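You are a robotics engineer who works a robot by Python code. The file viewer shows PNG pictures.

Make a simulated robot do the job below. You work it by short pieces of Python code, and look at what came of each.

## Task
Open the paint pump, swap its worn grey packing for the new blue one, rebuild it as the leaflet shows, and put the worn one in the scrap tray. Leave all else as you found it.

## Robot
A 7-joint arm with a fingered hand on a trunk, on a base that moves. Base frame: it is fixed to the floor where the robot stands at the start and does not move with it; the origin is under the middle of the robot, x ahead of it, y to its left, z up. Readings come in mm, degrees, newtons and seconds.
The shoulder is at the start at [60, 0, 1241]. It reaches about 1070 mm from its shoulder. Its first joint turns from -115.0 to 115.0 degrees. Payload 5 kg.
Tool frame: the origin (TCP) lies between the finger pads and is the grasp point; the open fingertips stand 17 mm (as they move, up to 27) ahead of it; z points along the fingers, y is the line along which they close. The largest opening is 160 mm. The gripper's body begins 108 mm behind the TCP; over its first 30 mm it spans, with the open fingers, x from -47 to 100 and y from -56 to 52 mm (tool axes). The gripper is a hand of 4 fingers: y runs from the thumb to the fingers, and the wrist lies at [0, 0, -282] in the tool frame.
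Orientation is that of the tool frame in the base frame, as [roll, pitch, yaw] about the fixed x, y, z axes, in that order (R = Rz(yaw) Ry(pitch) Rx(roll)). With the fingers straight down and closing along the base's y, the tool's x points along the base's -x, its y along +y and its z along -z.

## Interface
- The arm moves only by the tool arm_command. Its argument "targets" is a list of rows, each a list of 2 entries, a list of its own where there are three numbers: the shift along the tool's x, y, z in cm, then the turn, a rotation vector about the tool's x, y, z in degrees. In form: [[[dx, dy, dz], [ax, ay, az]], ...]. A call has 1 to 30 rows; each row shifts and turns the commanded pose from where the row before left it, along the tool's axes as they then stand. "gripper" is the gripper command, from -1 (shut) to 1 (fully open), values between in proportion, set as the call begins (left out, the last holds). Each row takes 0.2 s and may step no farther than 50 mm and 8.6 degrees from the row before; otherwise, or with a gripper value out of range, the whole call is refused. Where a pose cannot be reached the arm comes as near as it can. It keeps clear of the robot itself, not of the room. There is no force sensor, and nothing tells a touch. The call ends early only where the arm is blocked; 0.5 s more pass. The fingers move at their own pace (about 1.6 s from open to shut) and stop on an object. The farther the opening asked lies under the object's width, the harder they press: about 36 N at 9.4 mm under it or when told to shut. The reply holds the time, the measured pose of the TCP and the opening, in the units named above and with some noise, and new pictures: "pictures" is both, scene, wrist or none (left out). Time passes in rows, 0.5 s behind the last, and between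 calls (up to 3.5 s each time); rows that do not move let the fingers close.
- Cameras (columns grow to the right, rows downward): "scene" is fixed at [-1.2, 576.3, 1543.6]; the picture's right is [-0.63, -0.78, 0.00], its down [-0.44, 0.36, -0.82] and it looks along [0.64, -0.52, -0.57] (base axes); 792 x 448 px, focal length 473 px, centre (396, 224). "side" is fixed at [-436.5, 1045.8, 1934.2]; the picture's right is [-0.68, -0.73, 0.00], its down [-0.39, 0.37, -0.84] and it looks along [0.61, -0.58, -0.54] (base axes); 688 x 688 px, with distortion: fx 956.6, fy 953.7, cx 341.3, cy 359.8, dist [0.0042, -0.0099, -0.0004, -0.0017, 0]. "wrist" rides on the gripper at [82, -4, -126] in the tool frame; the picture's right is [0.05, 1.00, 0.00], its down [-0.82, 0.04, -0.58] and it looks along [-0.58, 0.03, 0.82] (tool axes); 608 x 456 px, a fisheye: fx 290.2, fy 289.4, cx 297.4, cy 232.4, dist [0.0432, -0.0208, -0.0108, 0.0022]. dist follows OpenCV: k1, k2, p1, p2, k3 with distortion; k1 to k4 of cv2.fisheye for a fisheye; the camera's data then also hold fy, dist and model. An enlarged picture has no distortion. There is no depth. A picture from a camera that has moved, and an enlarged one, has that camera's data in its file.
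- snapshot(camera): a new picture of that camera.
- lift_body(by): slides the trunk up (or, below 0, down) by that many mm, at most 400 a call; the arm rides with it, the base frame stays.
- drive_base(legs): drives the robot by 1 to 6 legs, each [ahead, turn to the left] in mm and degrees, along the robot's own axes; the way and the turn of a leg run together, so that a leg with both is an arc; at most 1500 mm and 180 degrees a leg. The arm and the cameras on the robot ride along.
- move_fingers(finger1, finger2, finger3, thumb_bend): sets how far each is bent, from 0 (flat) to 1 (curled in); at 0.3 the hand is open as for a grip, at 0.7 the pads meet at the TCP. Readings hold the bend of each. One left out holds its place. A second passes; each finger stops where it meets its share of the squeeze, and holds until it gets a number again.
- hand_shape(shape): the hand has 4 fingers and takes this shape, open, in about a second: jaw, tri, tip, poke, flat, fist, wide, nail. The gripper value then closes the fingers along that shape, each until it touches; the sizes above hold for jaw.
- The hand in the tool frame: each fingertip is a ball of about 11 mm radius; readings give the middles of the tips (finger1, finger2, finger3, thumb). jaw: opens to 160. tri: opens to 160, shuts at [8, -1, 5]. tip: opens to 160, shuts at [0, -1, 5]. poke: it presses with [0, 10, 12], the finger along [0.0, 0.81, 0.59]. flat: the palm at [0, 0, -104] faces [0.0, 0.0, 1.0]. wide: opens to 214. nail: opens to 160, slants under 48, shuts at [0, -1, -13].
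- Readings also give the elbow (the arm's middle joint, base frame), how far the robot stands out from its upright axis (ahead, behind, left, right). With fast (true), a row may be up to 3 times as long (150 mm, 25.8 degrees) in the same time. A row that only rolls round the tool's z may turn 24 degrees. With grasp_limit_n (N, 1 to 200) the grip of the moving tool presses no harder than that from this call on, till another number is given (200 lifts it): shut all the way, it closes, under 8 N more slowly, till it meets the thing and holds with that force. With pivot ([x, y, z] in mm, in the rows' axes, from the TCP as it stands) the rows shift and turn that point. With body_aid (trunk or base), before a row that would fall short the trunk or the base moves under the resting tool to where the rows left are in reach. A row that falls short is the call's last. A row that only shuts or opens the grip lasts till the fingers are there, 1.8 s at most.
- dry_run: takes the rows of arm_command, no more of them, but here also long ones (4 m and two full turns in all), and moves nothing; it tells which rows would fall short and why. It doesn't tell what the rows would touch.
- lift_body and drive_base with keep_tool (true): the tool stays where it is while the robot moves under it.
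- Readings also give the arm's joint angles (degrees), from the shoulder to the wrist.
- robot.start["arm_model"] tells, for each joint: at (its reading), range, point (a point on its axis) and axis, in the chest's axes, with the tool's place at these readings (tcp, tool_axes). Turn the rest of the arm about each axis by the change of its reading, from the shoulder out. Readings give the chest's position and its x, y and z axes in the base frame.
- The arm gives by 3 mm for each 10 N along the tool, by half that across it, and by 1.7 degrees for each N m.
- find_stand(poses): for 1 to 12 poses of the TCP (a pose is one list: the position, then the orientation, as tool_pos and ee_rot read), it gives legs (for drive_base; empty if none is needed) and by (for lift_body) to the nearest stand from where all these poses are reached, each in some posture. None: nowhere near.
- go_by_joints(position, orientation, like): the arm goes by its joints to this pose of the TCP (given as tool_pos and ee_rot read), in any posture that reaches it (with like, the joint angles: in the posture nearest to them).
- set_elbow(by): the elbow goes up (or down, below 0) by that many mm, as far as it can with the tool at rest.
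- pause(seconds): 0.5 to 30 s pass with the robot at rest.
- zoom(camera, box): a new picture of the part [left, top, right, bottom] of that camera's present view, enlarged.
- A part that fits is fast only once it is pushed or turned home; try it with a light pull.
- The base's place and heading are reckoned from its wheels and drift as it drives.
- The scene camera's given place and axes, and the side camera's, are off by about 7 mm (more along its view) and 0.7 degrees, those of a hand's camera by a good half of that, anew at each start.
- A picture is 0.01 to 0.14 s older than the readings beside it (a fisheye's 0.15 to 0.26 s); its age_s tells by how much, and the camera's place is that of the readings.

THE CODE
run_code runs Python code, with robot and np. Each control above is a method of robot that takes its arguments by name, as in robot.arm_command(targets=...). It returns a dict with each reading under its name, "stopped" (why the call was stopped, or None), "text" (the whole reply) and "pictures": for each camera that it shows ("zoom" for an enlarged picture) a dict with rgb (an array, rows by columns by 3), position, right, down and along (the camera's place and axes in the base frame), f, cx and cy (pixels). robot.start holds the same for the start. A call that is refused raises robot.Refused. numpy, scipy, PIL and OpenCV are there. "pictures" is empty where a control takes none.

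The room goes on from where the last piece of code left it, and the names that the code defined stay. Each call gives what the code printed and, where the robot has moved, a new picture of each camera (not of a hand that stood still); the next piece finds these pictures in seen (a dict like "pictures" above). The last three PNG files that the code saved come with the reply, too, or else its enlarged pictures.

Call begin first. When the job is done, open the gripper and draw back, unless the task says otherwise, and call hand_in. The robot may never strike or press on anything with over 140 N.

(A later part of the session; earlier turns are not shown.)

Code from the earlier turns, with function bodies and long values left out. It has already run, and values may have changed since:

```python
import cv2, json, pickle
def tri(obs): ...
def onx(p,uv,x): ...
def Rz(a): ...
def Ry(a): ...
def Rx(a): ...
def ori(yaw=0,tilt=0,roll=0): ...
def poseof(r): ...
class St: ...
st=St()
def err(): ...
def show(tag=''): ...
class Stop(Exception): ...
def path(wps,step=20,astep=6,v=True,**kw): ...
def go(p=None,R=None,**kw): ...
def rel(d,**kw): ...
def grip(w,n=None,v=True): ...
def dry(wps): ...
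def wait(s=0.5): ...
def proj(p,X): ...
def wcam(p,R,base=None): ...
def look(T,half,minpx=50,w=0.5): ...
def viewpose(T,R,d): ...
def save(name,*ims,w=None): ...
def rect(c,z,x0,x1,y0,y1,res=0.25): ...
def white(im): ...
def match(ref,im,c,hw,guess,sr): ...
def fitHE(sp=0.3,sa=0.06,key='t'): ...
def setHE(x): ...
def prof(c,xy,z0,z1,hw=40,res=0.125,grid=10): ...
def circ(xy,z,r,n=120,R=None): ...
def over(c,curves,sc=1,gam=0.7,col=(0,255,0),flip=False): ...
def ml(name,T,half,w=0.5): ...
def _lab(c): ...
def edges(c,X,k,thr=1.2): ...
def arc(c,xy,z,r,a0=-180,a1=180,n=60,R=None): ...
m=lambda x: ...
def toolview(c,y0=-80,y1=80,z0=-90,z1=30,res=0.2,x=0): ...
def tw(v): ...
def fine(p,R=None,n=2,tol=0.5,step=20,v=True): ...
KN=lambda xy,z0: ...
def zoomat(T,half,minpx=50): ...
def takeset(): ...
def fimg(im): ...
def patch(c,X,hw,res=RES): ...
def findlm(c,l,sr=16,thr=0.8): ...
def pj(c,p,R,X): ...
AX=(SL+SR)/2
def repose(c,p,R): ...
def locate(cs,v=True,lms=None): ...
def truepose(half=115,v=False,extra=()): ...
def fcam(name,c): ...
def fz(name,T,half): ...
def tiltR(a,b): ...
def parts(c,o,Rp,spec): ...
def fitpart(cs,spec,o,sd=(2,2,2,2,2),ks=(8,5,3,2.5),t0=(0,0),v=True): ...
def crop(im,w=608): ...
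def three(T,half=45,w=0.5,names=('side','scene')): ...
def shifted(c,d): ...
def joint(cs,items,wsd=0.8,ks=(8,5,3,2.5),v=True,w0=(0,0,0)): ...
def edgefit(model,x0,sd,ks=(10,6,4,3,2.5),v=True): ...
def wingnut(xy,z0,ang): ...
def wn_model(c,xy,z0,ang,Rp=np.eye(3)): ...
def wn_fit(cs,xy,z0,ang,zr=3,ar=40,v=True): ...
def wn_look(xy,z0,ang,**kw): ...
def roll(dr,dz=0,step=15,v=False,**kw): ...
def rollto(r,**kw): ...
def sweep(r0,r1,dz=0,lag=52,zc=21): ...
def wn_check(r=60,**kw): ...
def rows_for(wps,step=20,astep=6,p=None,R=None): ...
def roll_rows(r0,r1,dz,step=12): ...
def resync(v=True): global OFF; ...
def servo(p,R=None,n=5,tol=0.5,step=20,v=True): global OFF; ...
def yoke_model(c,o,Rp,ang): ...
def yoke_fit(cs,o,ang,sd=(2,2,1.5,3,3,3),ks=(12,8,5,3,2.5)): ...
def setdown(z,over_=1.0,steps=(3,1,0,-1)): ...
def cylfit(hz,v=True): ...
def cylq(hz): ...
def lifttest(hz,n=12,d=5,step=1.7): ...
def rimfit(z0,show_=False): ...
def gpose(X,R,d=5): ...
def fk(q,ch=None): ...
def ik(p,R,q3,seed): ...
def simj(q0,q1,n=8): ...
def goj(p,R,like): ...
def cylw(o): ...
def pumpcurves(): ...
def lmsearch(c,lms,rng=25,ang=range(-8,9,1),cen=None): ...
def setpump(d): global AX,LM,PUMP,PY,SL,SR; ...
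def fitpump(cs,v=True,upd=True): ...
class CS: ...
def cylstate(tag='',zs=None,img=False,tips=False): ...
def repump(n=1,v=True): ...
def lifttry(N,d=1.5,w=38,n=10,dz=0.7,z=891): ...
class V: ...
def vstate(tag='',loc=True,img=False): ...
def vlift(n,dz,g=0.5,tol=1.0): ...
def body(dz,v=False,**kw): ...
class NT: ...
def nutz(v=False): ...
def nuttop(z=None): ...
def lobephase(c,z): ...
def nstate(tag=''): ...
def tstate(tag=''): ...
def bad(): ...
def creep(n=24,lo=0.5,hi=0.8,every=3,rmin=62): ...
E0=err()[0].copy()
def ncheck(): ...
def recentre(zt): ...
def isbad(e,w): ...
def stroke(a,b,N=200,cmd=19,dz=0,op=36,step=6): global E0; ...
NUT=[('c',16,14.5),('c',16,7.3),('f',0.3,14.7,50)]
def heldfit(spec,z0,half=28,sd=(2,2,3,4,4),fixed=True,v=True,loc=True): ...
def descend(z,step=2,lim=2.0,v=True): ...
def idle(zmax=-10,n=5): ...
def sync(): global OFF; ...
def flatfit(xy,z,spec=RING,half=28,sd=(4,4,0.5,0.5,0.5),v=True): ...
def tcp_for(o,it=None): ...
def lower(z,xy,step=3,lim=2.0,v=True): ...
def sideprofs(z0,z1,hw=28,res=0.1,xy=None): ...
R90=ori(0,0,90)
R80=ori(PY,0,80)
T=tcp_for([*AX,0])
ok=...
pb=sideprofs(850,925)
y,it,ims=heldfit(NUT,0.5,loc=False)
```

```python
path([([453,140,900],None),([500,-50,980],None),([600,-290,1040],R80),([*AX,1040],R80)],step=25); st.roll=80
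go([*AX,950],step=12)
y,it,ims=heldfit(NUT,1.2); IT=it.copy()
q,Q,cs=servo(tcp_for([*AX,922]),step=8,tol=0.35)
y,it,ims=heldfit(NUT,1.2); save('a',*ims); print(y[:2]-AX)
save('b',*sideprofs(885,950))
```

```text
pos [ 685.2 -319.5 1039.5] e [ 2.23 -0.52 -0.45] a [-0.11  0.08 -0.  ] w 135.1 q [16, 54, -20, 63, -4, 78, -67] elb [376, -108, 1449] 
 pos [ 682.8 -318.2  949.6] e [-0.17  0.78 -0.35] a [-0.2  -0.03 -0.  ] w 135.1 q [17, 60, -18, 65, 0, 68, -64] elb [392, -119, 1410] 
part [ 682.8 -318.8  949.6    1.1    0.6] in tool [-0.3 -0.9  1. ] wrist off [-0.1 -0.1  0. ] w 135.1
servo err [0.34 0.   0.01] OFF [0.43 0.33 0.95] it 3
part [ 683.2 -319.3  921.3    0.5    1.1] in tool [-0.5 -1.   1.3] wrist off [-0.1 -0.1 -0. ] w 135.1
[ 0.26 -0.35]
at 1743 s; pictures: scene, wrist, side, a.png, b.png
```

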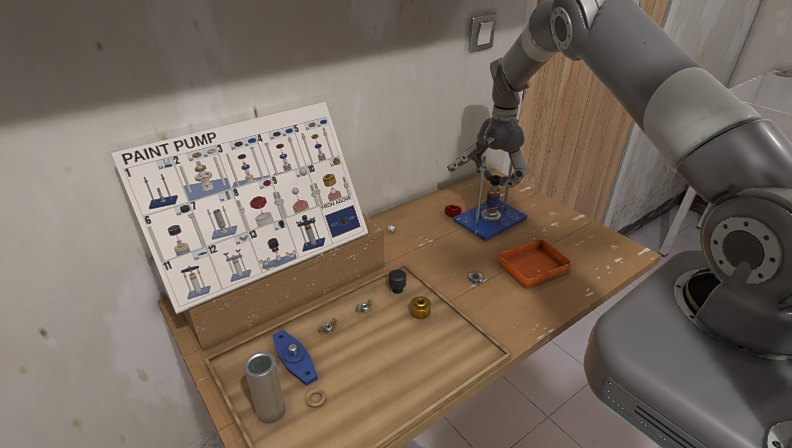

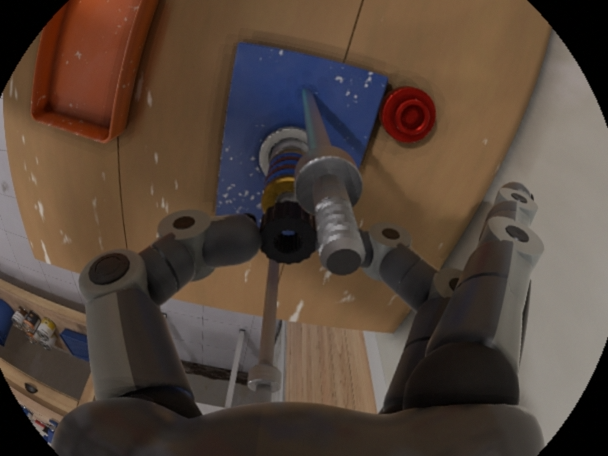

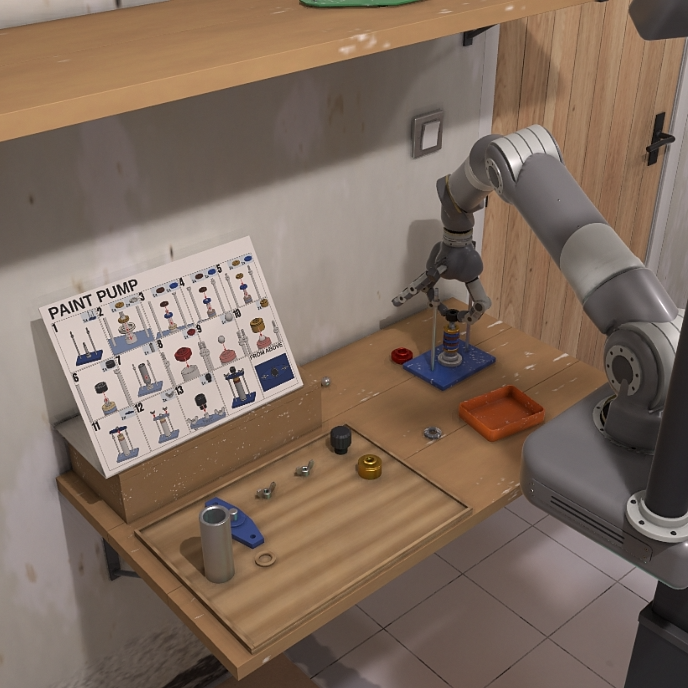

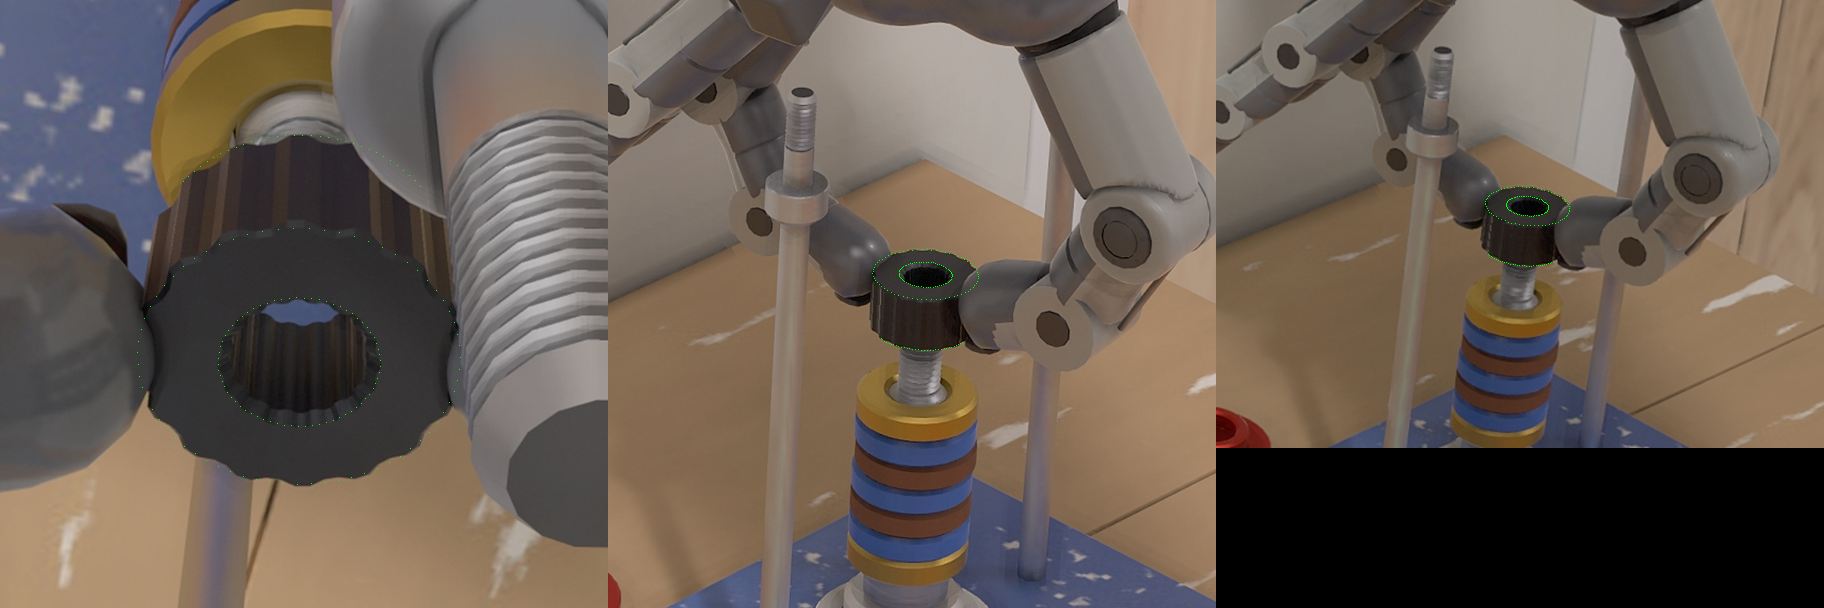

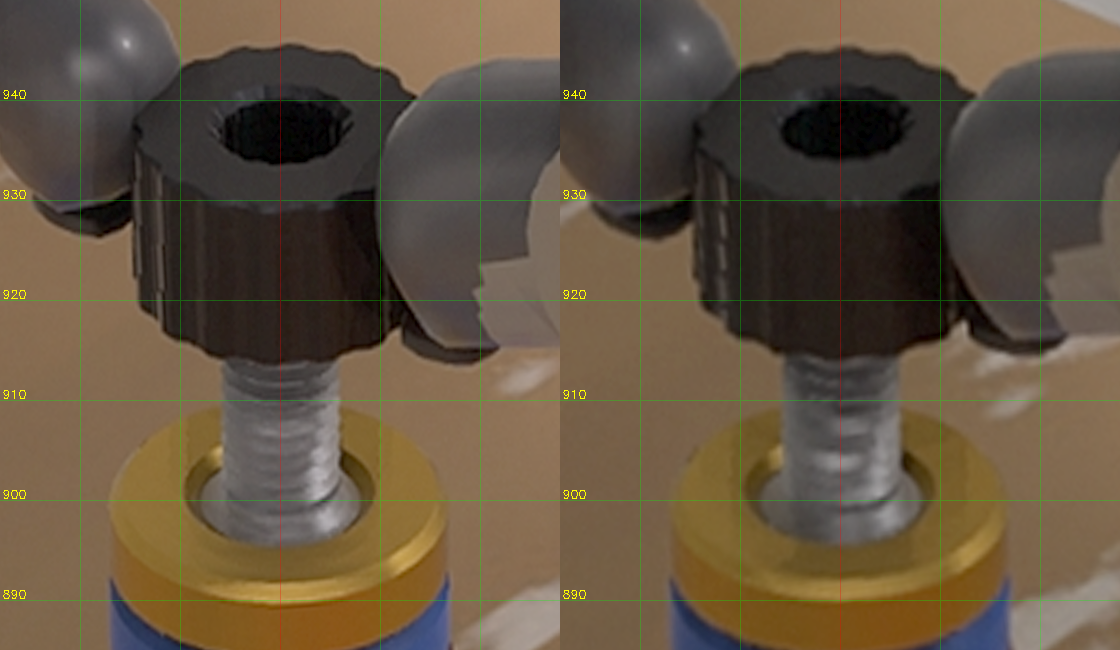

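```python
IT=np.array([-0.5,-1.0,1.2]); T=tcp_for([*AX,0])
ok=lower(908.6,T,step=2.2,lim=1.6)
print(st.r['fingertips'])
y,it,ims=heldfit(NUT,1.2); save('a',*ims); print(y[:2]-AX)
save('b',*sideprofs(880,940))
```

```text
down [  0.5  -0.3 921.3] [ 0.1 -0.1  0.8] [-0.1  -0.02  0.1 ] 135.1
down [  0.1  -0.  918.8] [0.  0.2 0.5] [-0.08 -0.11  0.1 ] 135.1
down [  0.3  -0.4 916.5] [ 0.2 -0.1  0.4] [-0.1  -0.02  0.1 ] 135.1
down [  0.4  -0.5 915.1] [ 0.3 -0.2  1.2] [-0.1  -0.02  0.1 ] 135.1
down [  0.6  -0.6 912.7] [ 0.5 -0.5  1. ] [-0.1  -0.02  0.1 ] 135.1
down [  0.1  -0.1 909.2] [ 0.3 -0.3 -0.3] [-0.08 -0.11  0.1 ] 135.2
[[29.9, 121.1, -10.5], [-0.2, 22.8, -10.8], [-30.4, 120.8, -11.5], [-0.3, -25.9, -14.2]]
part [ 683.1 -319.   907.6    0.6    0.7] in tool [-0.3 -1.   1.6] wrist off [-0. -0. -0.] w 135.2
[ 0.14 -0.05]
at 1750 s; pictures: scene, wrist, side, a.png, b.png
```

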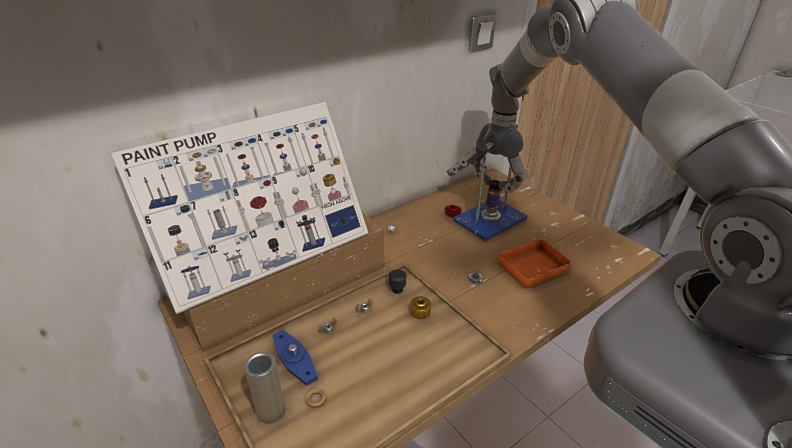

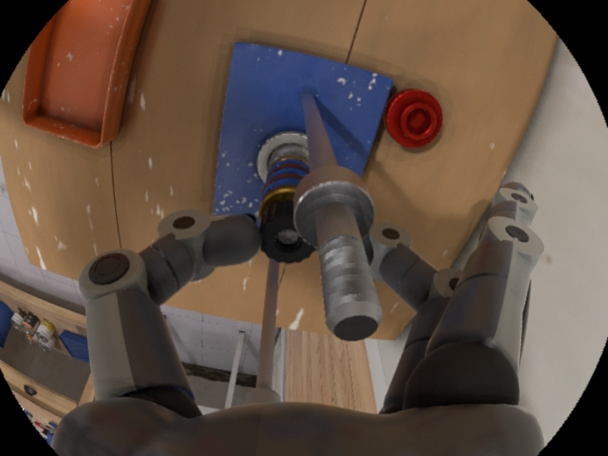

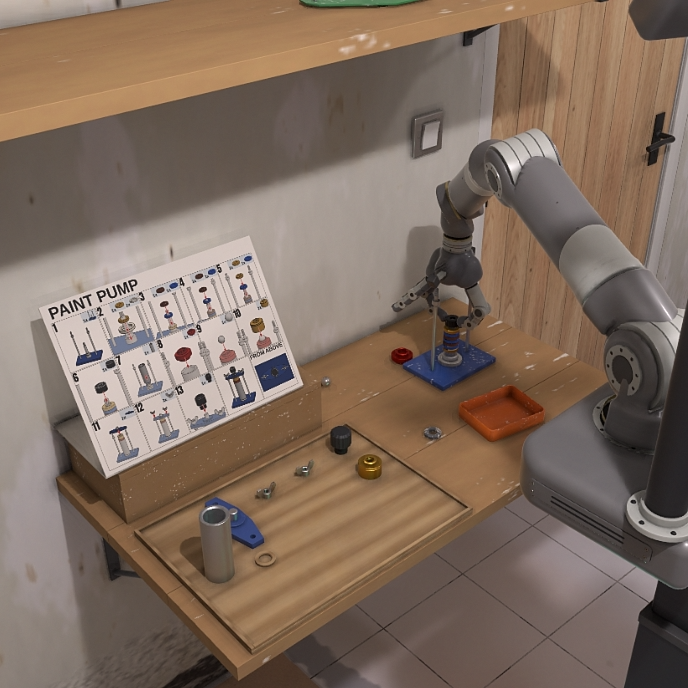

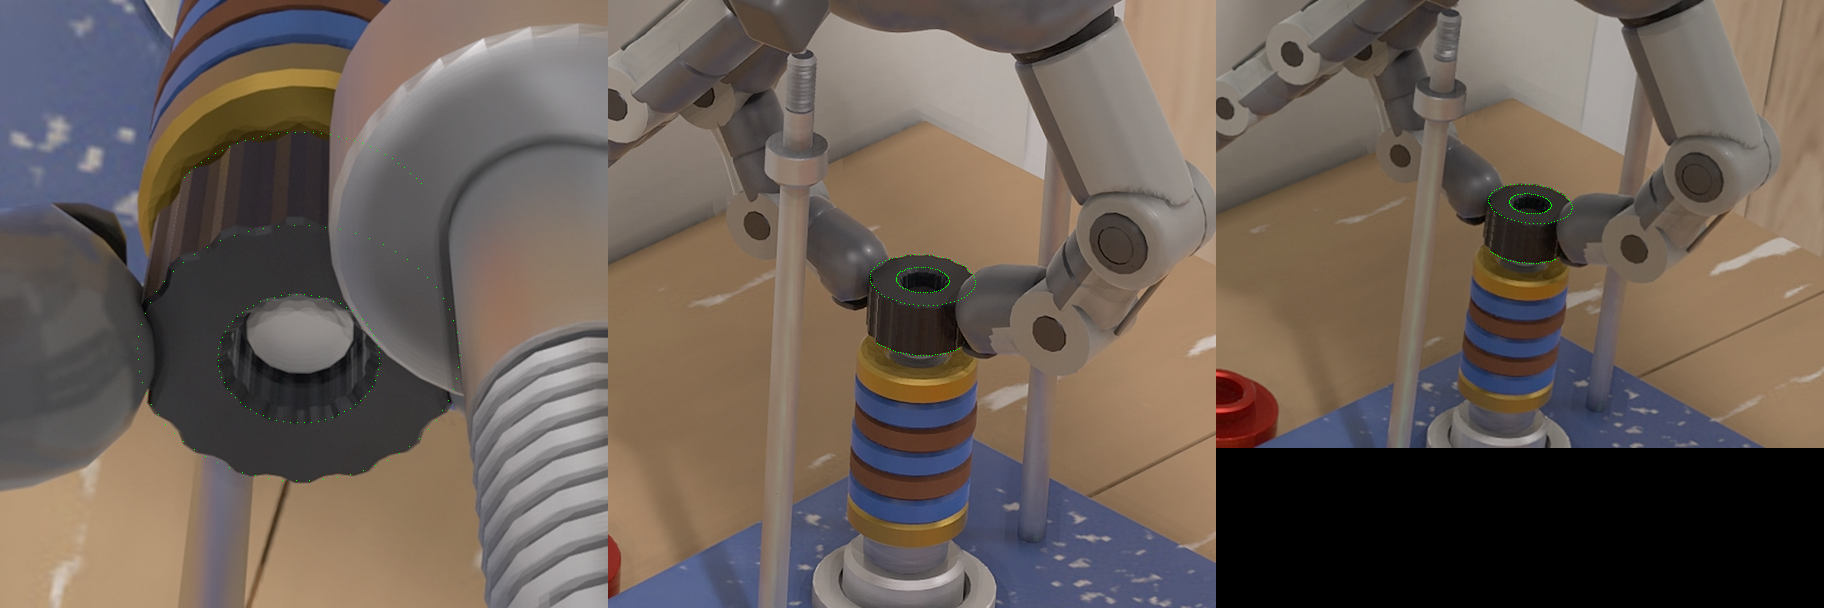

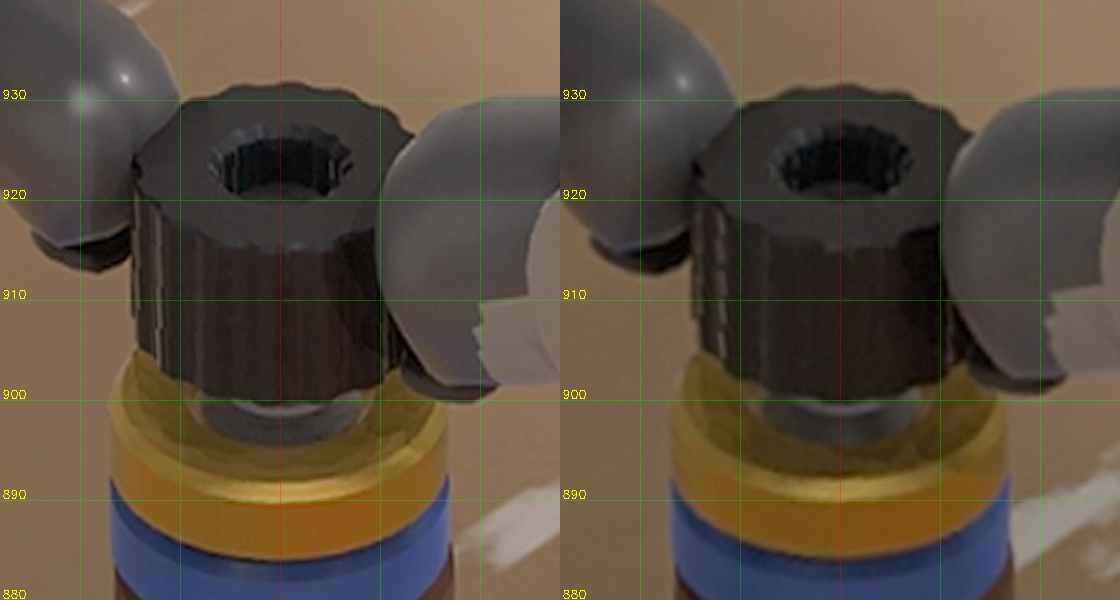

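```python
rel([0,0,-1.0],v=False); wait(0.5); grip(44,5); wait(0.5)
go(st.p+[0,0,50],step=10)
NT.z=923.2; z,p=nutz(v=True); print(z)
go([*AX,1045],step=15)
st.r=robot.hand_shape(shape='tip'); grip(36,200)
rollto(60.8); 
go([*AX,950],step=12)
q,Q,cs=servo([*AX,921.2],step=6)
NT.turn=0
p2,t=ncheck(); save('b',p,p2,t); print(st.r['fingertips'])
```

```text
grip 44 -> 42.3 [[0.2, 31.8, -12.1], [0.2, -34.7, -14.0]] [-0.07 -0.01  1.45]
 pos [ 684.1 -316.2  958.7] e [0.63 2.09 1.05] a [-0.18 -0.13  0.1 ] w 42.3 q [17, 59, -18, 66, -1, 68, -64] elb [391, -117, 1413] 
fit [923.4] inl 69/70 med 0.41
923.4048434458426
 pos [ 683.2 -319.9 1044.2] e [ 0.23 -0.92 -0.75] a [-0.08 -0.11  0.1 ] w 42.3 q [16, 52, -21, 64, -4, 78, -67] elb [374, -107, 1448] 
grip 36 -> 34.4 [[-0.6, 28.1, 5.8], [0.4, -29.9, 3.9]] [ 0.13 -1.12 -0.85]
 pos [ 682.7 -319.   951.2] e [-0.27 -0.02  1.25] a [-0.04 -0.14 -0.1 ] w 34.5 q [20, 59, -14, 65, -4, 67, -81] elb [386, -127, 1411] 
servo err [ 0.47  0.13 -0.25] OFF [0.64 0.39 0.82] it 0
z 923.43 phase 4.3 (0.13) hand [  0.5   0.1 921.1]
[[29.4, 124.6, -14.6], [-0.6, 28.1, 5.8], [-29.5, 124.9, -14.4], [0.4, -29.9, 3.9]]
at 1766 s; pictures: scene, wrist, side, b.png
```

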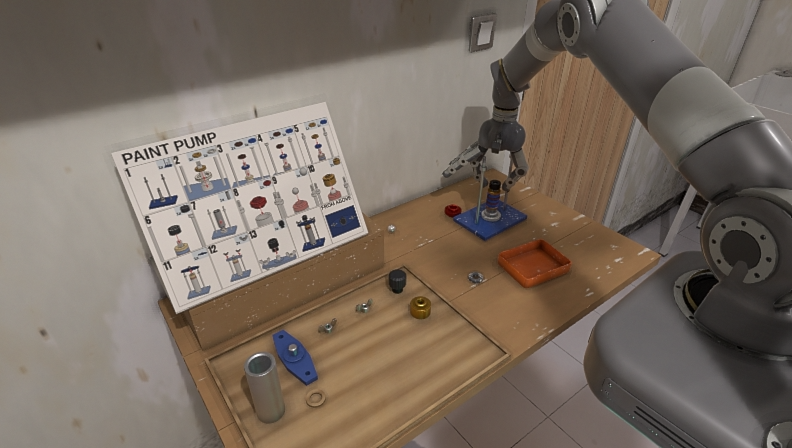

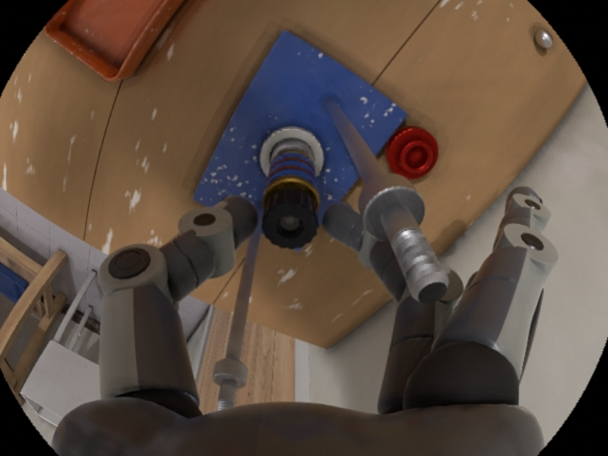

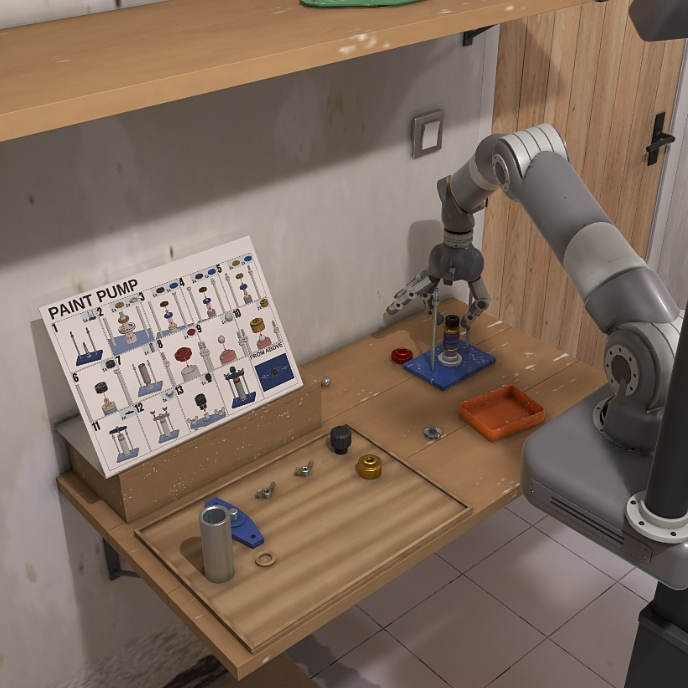

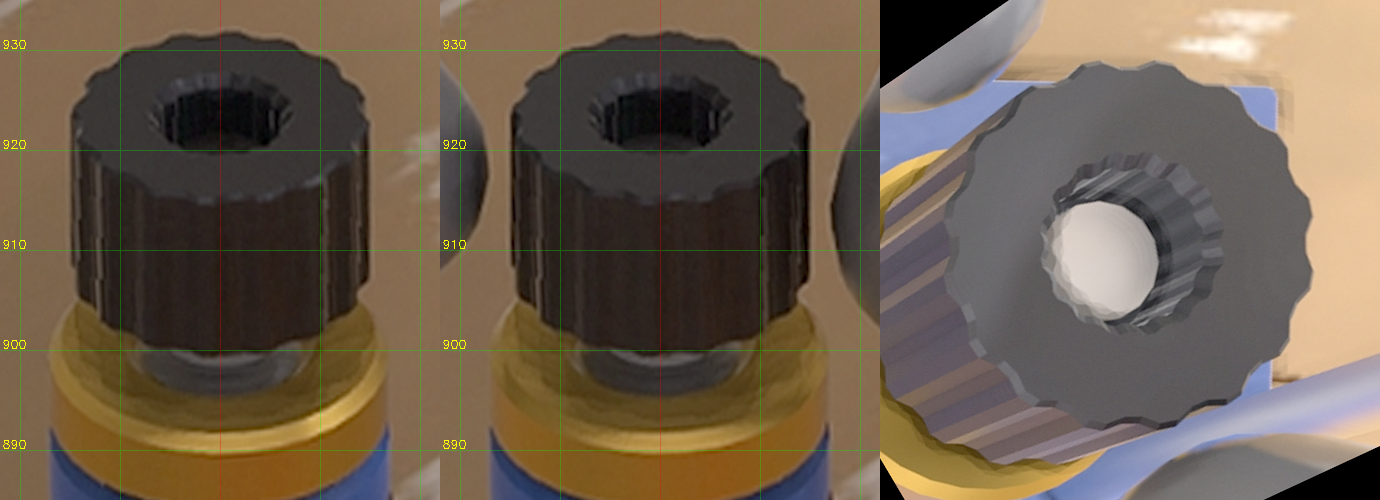

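```python
def tighten(n,cmd=19,dz=-0.3):
    ps=[]
    for i in range(n):
        if not stroke(60.8,120.8,cmd=cmd,dz=dz): return False,ps
        rollto(60.8,step=15); p,t=ncheck(); ps.append(p); recentre(max(917.3,NT.z-2))
    return True,ps
ok,ps=tighten(3,dz=-0.5); print(ok); save('b',*ps)
```

```text
turn -60 w 24.3 24.3 e [ 0.   0.7 -0.7] lag -0.1 -0.2 z 923.41 phase 11.0 (0.13) hand [ -0.1  -0.4 921.2]
turn -120 w 24.6 24.5 e [0.  0.5 0.2] lag -0.1 -0.3 z 923.12 phase 14.6 (0.12) hand [  0.4  -0.7 920.5]
turn -180 w 25.5 25.5 e [-0.2  0.3 -1.6] lag -0.1 0.3 z 922.84 phase 4.9 (0.12) hand [ -0.1   1.3 919.9]
True
at 1794 s; pictures: scene, wrist, side, b.png
```

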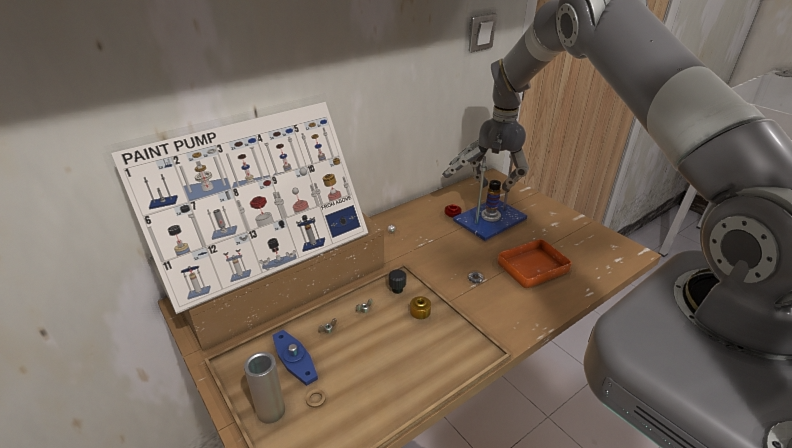

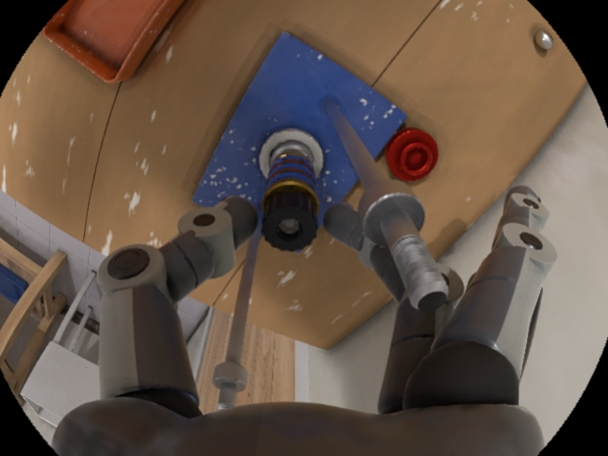

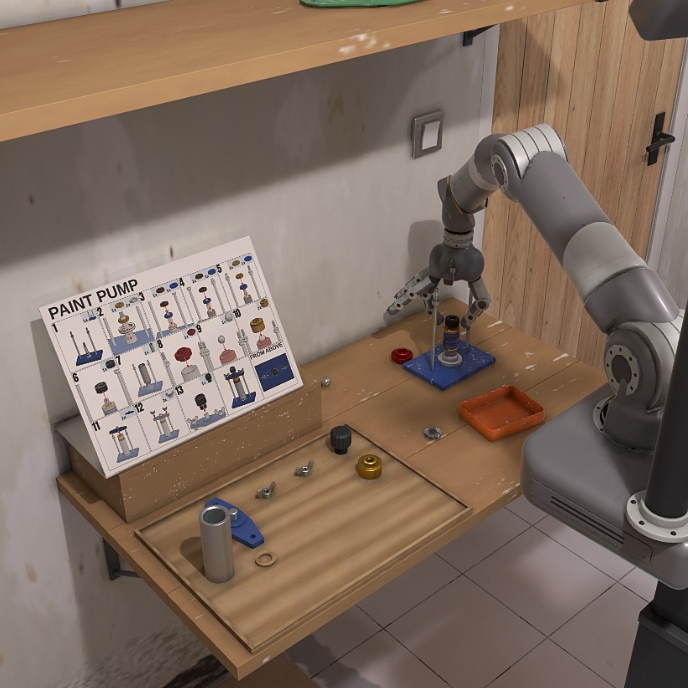

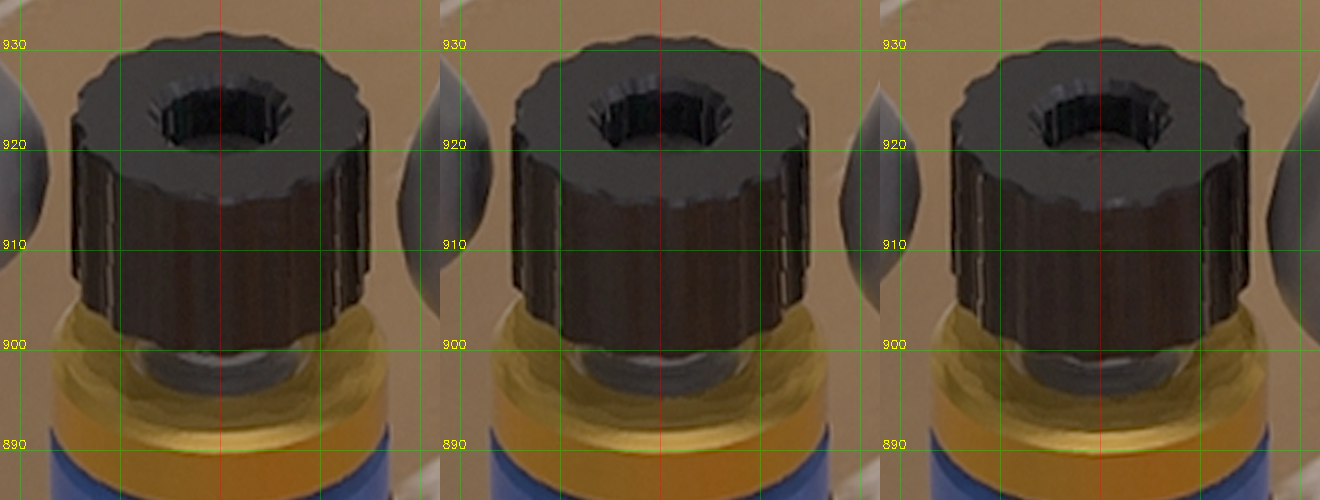

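```python
ok,ps=tighten(10); print(ok); save('b',*ps[-3:])
```

```text
turn -240 w 25.0 24.8 e [-0.5  0.  -1.3] lag -0.0 0.1 z 922.55 phase 11.6 (0.12) hand [ -0.2  -0.1 919.9]
turn -300 w 26.1 25.5 e [ 1.8 -0.9  0.4] lag -0.0 -0.2 z 922.24 phase 14.7 (0.12) hand [ -0.5  -0.7 920.7]
turn -360 w 25.7 25.2 e [ 0.9  0.2 -1. ] lag 0.1 -0.3 z 921.97 phase 5.5 (0.12) hand [  0.   -0.6 919.3]
turn -420 w 24.2 23.9 e [-0.9  1.3 -0.7] lag 0.3 -0.1 z 921.68 phase 11.7 (0.13) hand [  0.7   0.2 920. ]
turn -480 w 25.8 25.1 e [0.5 1.  1.2] lag -0.0 -0.0 z 921.39 phase 16.3 (0.10) hand [ -0.4   0.6 919.8]
turn -540 w 24.8 24.4 e [ 2.  -0.8 -0.1] lag 0.2 -0.2 z 921.10 phase 5.8 (0.12) hand [  0.2  -0.8 919.5]
turn -600 w 25.8 25.9 e [ 0.6 -0.5 -1.8] lag -0.1 -0.0 z 920.82 phase 12.2 (0.13) hand [  0.1   0.7 919.3]
turn -660 w 27.3 27.3 e [ 0.5  0.6 -1.6] lag 0.3 -0.2 z 920.50 phase 16.8 (0.11) hand [ -0.3  -0.1 919.5]
turn -720 w 26.8 26.7 e [ 1.6  0.7 -1.1] lag -0.0 0.1 z 920.23 phase 7.4 (0.11) hand [  0.3   0.  918.6]
turn -780 w 25.3 24.3 e [ 1.6 -0.5  0.9] lag 0.1 -0.0 z 919.93 phase 13.4 (0.13) hand [  0.1   0.1 918. ]
True
at 1886 s; pictures: scene, wrist, side, b.png
```

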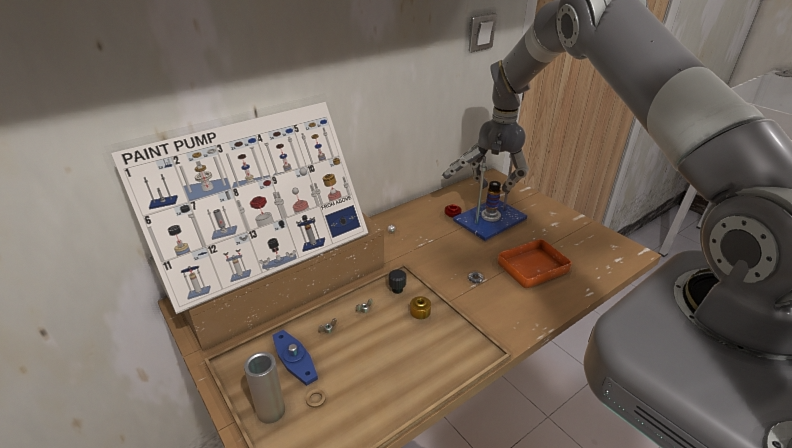

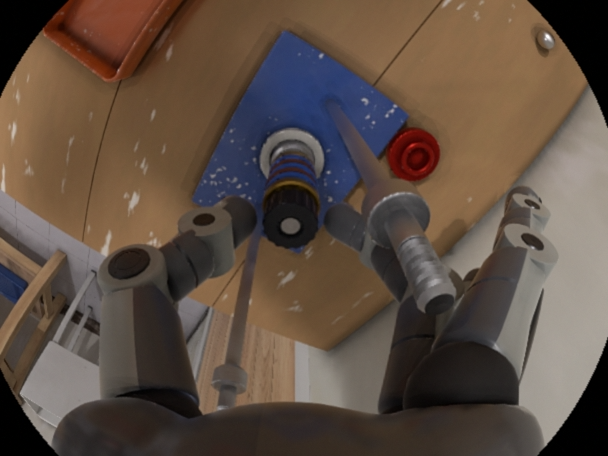

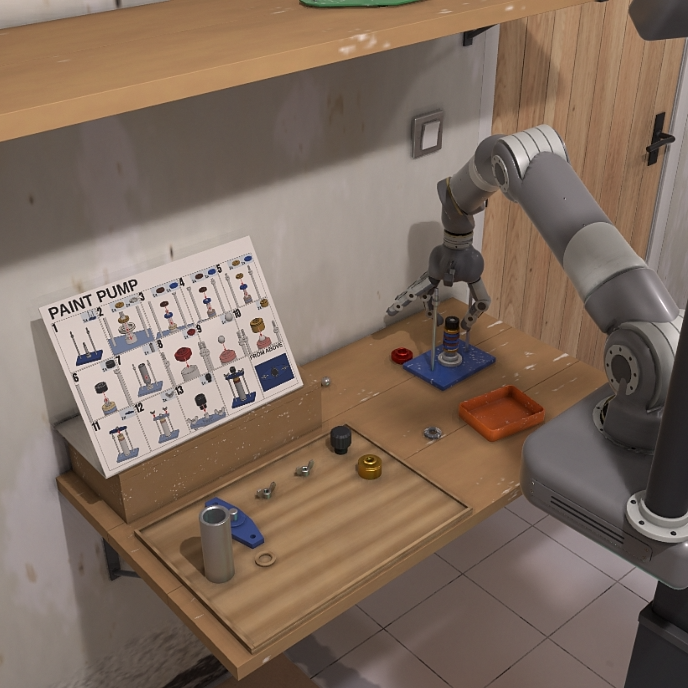

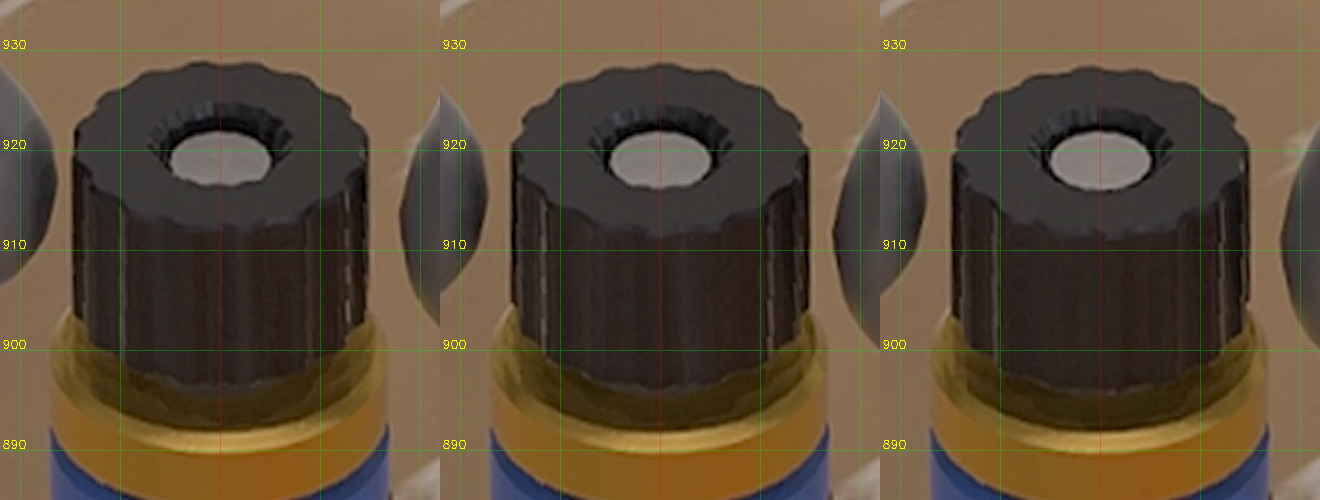

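```python
ok,ps=tighten(10); print(ok); save('b',*ps[-3:])
```

```text
turn -840 w 25.4 25.2 e [-1.   2.2 -0.8] lag 0.1 0.2 z 919.65 phase 19.4 (0.11) hand [ -0.3   0.4 917.3]
turn -900 w 24.8 24.4 e [ 0.5  0.1 -0.3] lag 0.2 -0.1 z 919.35 phase 8.1 (0.12) hand [  0.5  -0.4 917.2]
turn -960 w 25.8 25.5 e [-1.7 -0.7 -0.1] lag -0.1 0.1 z 919.06 phase 13.9 (0.13) hand [ -0.2  -0.3 916.7]
turn -1020 w 25.7 25.8 e [-0.9 -0.1 -0.6] lag -0.0 -0.0 z 918.77 phase 0.7 (0.13) hand [ -0.5  -0.  917. ]
turn -1080 w 25.3 24.7 e [ 0.8  0.7 -1.8] lag 0.1 -0.0 z 918.49 phase 9.3 (0.11) hand [ -0.4  -0.4 916.2]
turn -1140 w 25.6 24.6 e [-0.8  1.1  0.6] lag 0.3 -0.1 z 918.20 phase 15.1 (0.12) hand [ -0.    0.1 917.8]
turn -1200 w 25.7 25.6 e [-0.6 -0.2 -1.7] lag -0.0 -0.2 z 917.91 phase 3.8 (0.11) hand [ -0.4  -0.3 916.9]
turn -1260 w 25.8 25.8 e [-0.4 -0.4  0.5] lag 0.1 -0.1 z 917.63 phase 10.9 (0.12) hand [  0.3  -0.1 915.8]
turn -1320 w 25.4 25.1 e [-0.4  0.1 -0.7] lag 0.1 -0.2 z 917.33 phase 15.6 (0.09) hand [ -0.1  -0.2 916.9]
turn -1380 w 25.1 25.1 e [-1.2  1.   0. ] lag -0.2 -0.3 z 917.05 phase 4.4 (0.11) hand [ -0.7  -0.4 916.9]
True
at 1972 s; pictures: scene, wrist, side, b.png
```

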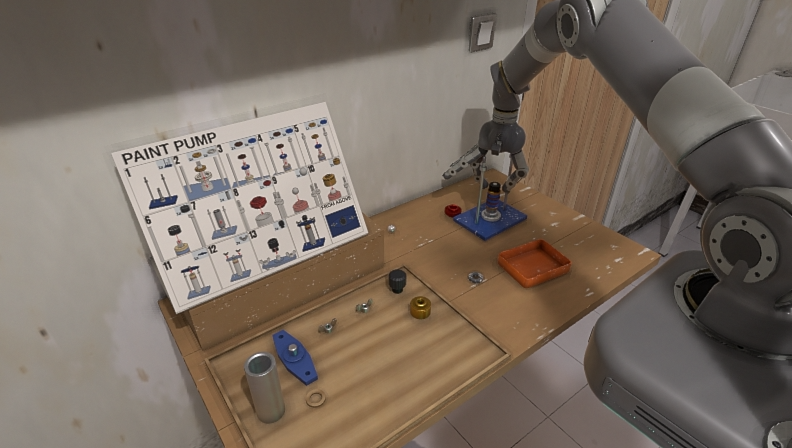

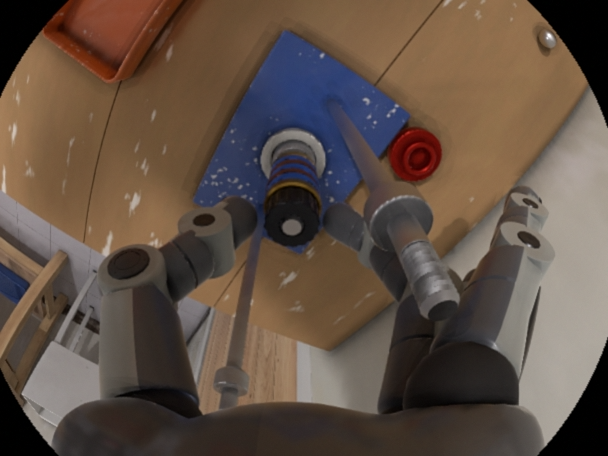

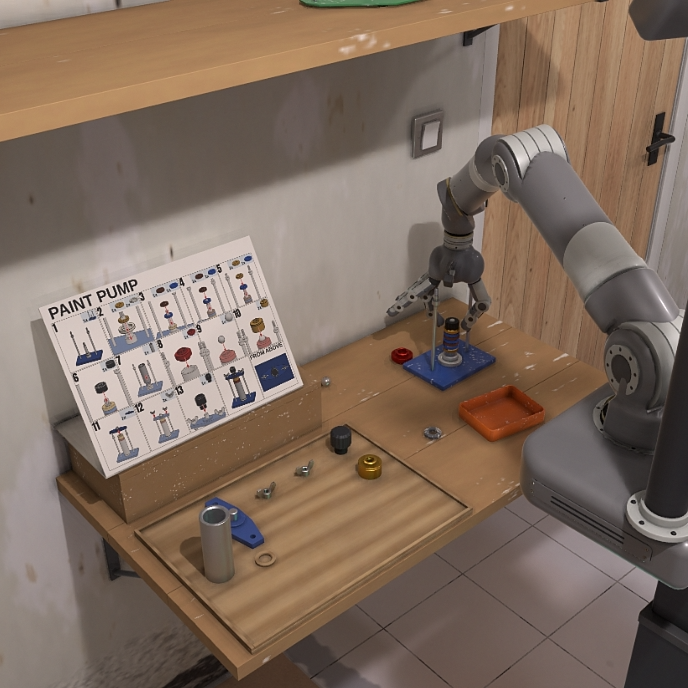

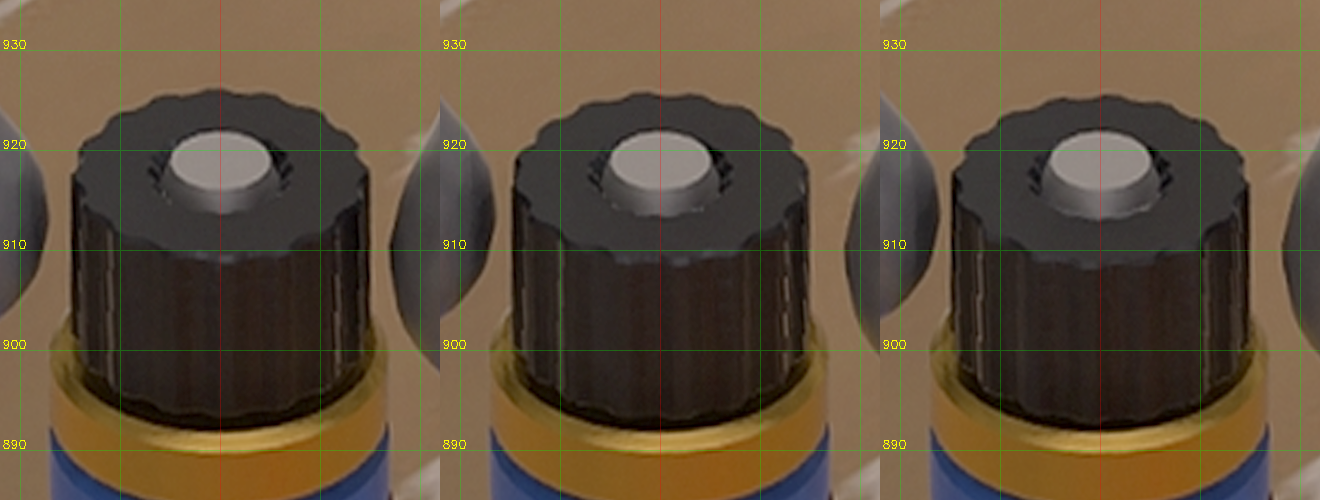

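```python
def lobephase(c,z,N=16):
    az=np.degrees(np.arctan2(*(c['position'][:2]-AX)[::-1]))
    th=np.radians(az+180+np.arange(-45,45,0.5)); rs=np.arange(13,16.5,0.05)
    X=np.stack([AX[0]+rs[None]*np.cos(th)[:,None],AX[1]+rs[None]*np.sin(th)[:,None],np.full((len(th),len(rs)),z)],-1)
    uv=proj(c,X.reshape(-1,3)).reshape(len(th),len(rs),2).astype(np.float32)
    im=cv2.remap(np.ascontiguousarray(c['rgb']),uv[...,0],uv[...,1],cv2.INTER_LINEAR).astype(float)
    g=np.abs(np.diff(cv2.GaussianBlur(im,(0,0),1.5),axis=1)).sum(2); r=rs[g.argmax(1)]
    r=r-np.polyval(np.polyfit(th-th.mean(),r,2),th-th.mean()); r=np.clip(r,-.5,.5)
    a=(r*np.exp(1j*N*th)).mean(); return np.degrees(np.angle(a))/N%(360/N),abs(a)
p,t=ncheck()
ok,ps=tighten(1); print(ok)
def slowturn(rend,cmd=19,step=5,lagmax=0.55):
    global E0
    E0=err()[0].copy(); grip(cmd,200,v=False); w0=st.r['width']; print('w',w0)
    if isbad(err()[0]-E0,w0): grip(36,v=False); print('bad close'); return False
    while st.roll<rend-0.1:
        roll(min(step,rend-st.roll),step=5); e,a=err(); print('roll %.1f lag %.2f w %.1f'%(st.roll,a[2],st.r['width']),np.round(e-E0,1))
        if isbad(e-E0,st.r['width']): grip(36,v=False); print('bad'); return False
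        if abs(a[2])>lagmax: print('stiff'); break
    return True
if ok:
    ok=slowturn(115.8)
    grip(36,v=False); rollto(60.8); p,t=ncheck(); save('b',p,t)
```

```text
z 917.04 phase 12.9 (0.18) hand [ -0.6  -0.1 916.8]
turn -1440 w 25.1 25.3 e [ 1.3  1.2 -2. ] lag 0.2 -0.0 z 916.78 phase 22.4 (0.19) hand [  0.4  -1.1 916.3]
True
w 25.1
roll 65.8 lag -0.00 w 25.1 [-1.1 -0.3 -0.3]
roll 70.8 lag 0.10 w 25.1 [-1.1 -0.3 -0.3]
roll 75.8 lag 0.10 w 25.0 [-1.  -0.2 -0.2]
roll 80.8 lag -0.00 w 25.0 [-1.  -0.3 -0.4]
roll 85.8 lag -0.00 w 25.0 [-1.  -0.3 -0.4]
roll 90.8 lag -0.00 w 25.0 [-1.1 -0.4 -0.2]
roll 95.8 lag -0.00 w 25.0 [-1.  -0.3 -0.2]
roll 100.8 lag 0.40 w 25.0 [-1.  -0.3 -0.3]
roll 105.8 lag 0.20 w 25.0 [-1.  -0.3 -0.3]
roll 110.8 lag 0.50 w 25.0 [-0.9 -0.2 -0.3]
roll 115.8 lag 0.80 w 25.0 [-1.  -0.2 -0.3]
stiff
z 916.55 phase 14.6 (0.18) hand [ -0.5   1.3 917.5]
at 1993 s; pictures: scene, wrist, side, b.png
```

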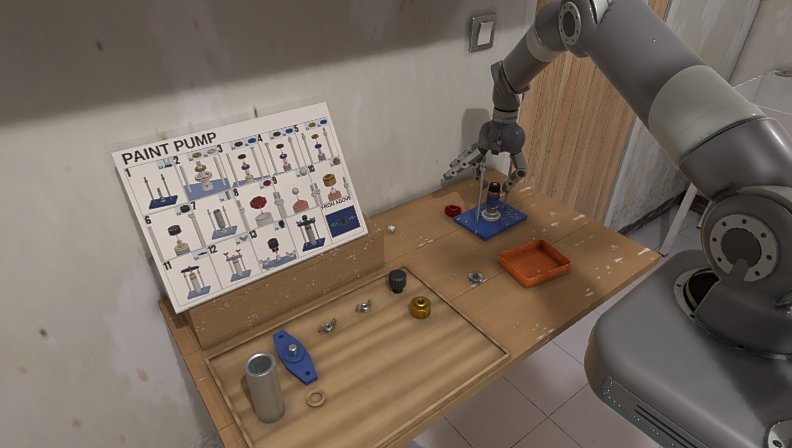

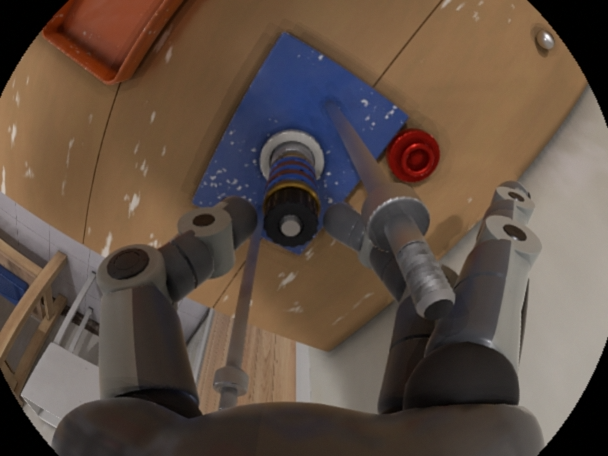

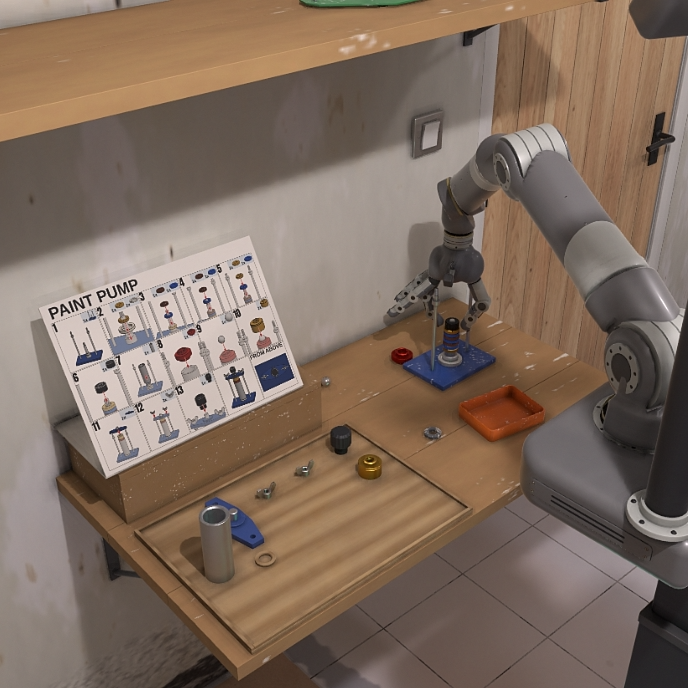

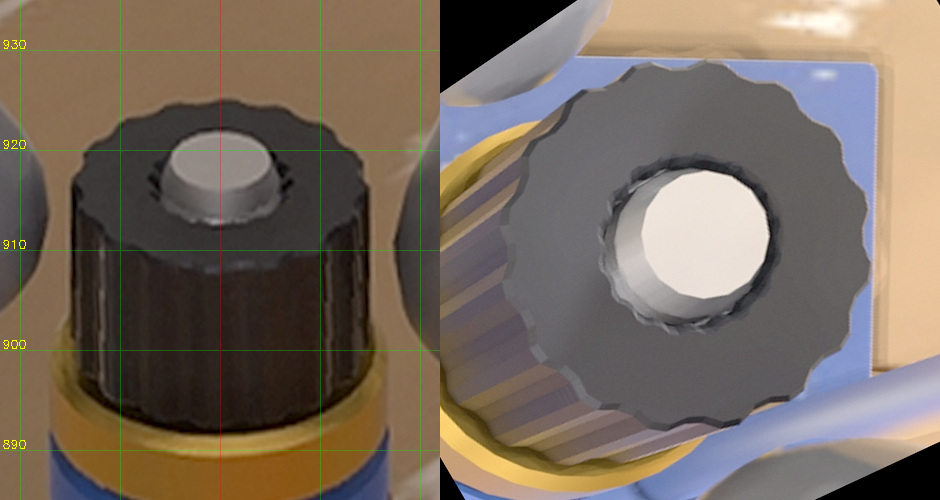

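```python
def creepcw(n=24,lo=0.6,hi=1.0,every=3,rmax=78):
    t0=st.r['time']
    for i in range(n):
        lag=err()[1][2]
        if lag<hi: roll((0.7 if lag>lo else 1.2),step=5)
        else: wait(0.7)
        if bad(): print('BAD',err(),st.r['width']); grip(36,v=False); return False
        if i%every==every-1: tstate('t %.0f'%(st.r['time']-t0))
        if st.roll>rmax: break
    return True
recentre(917.3); wait(0.5)
E0=err()[0].copy(); grip(19,200); print(err())
if not bad(): ok=creepcw(21)
else: print('bad close')
grip(36,v=False); rollto(60.8); p,t=ncheck(); save('b',p,t)
```

```text
grip 19 -> 25.4 [[0.3, 21.4, 6.1], [0.2, -24.5, 3.0]] [-0.6   1.22 -0.75]
(array([-0.6 ,  1.22, -0.75]), array([ 0.14, -0.27, -0.3 ]))
t 2 roll 64.4 [  0.5   0.4 916.4] lag 0.10 w 25.3 [[0.3, 21.4, 6.1], [0.2, -24.5, 3.0]] phase 14.6 (0.20)
t 4 roll 68.0 [  0.2   0.3 916.6] lag 0.40 w 25.1 [[0.3, 21.4, 6.1], [0.2, -24.5, 3.0]] phase 12.6 (0.19)
t 5 roll 71.6 [  0.4  -0.2 916.7] lag 0.50 w 25.1 [[0.3, 21.4, 6.1], [0.2, -24.5, 3.0]] phase 10.5 (0.18)
t 8 roll 75.2 [  0.5  -0.1 916.7] lag 0.60 w 25.1 [[0.3, 21.4, 6.1], [0.2, -24.5, 3.0]] phase 8.0 (0.19)
t 9 roll 77.8 [  0.8   0.  916.7] lag 0.40 w 25.1 [[0.3, 21.4, 6.1], [0.2, -24.5, 3.0]] phase 7.2 (0.18)
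z 916.51 phase 4.4 (0.19) hand [  0.   -0.1 916.9]
at 2009 s; pictures: scene, wrist, side, b.png
```

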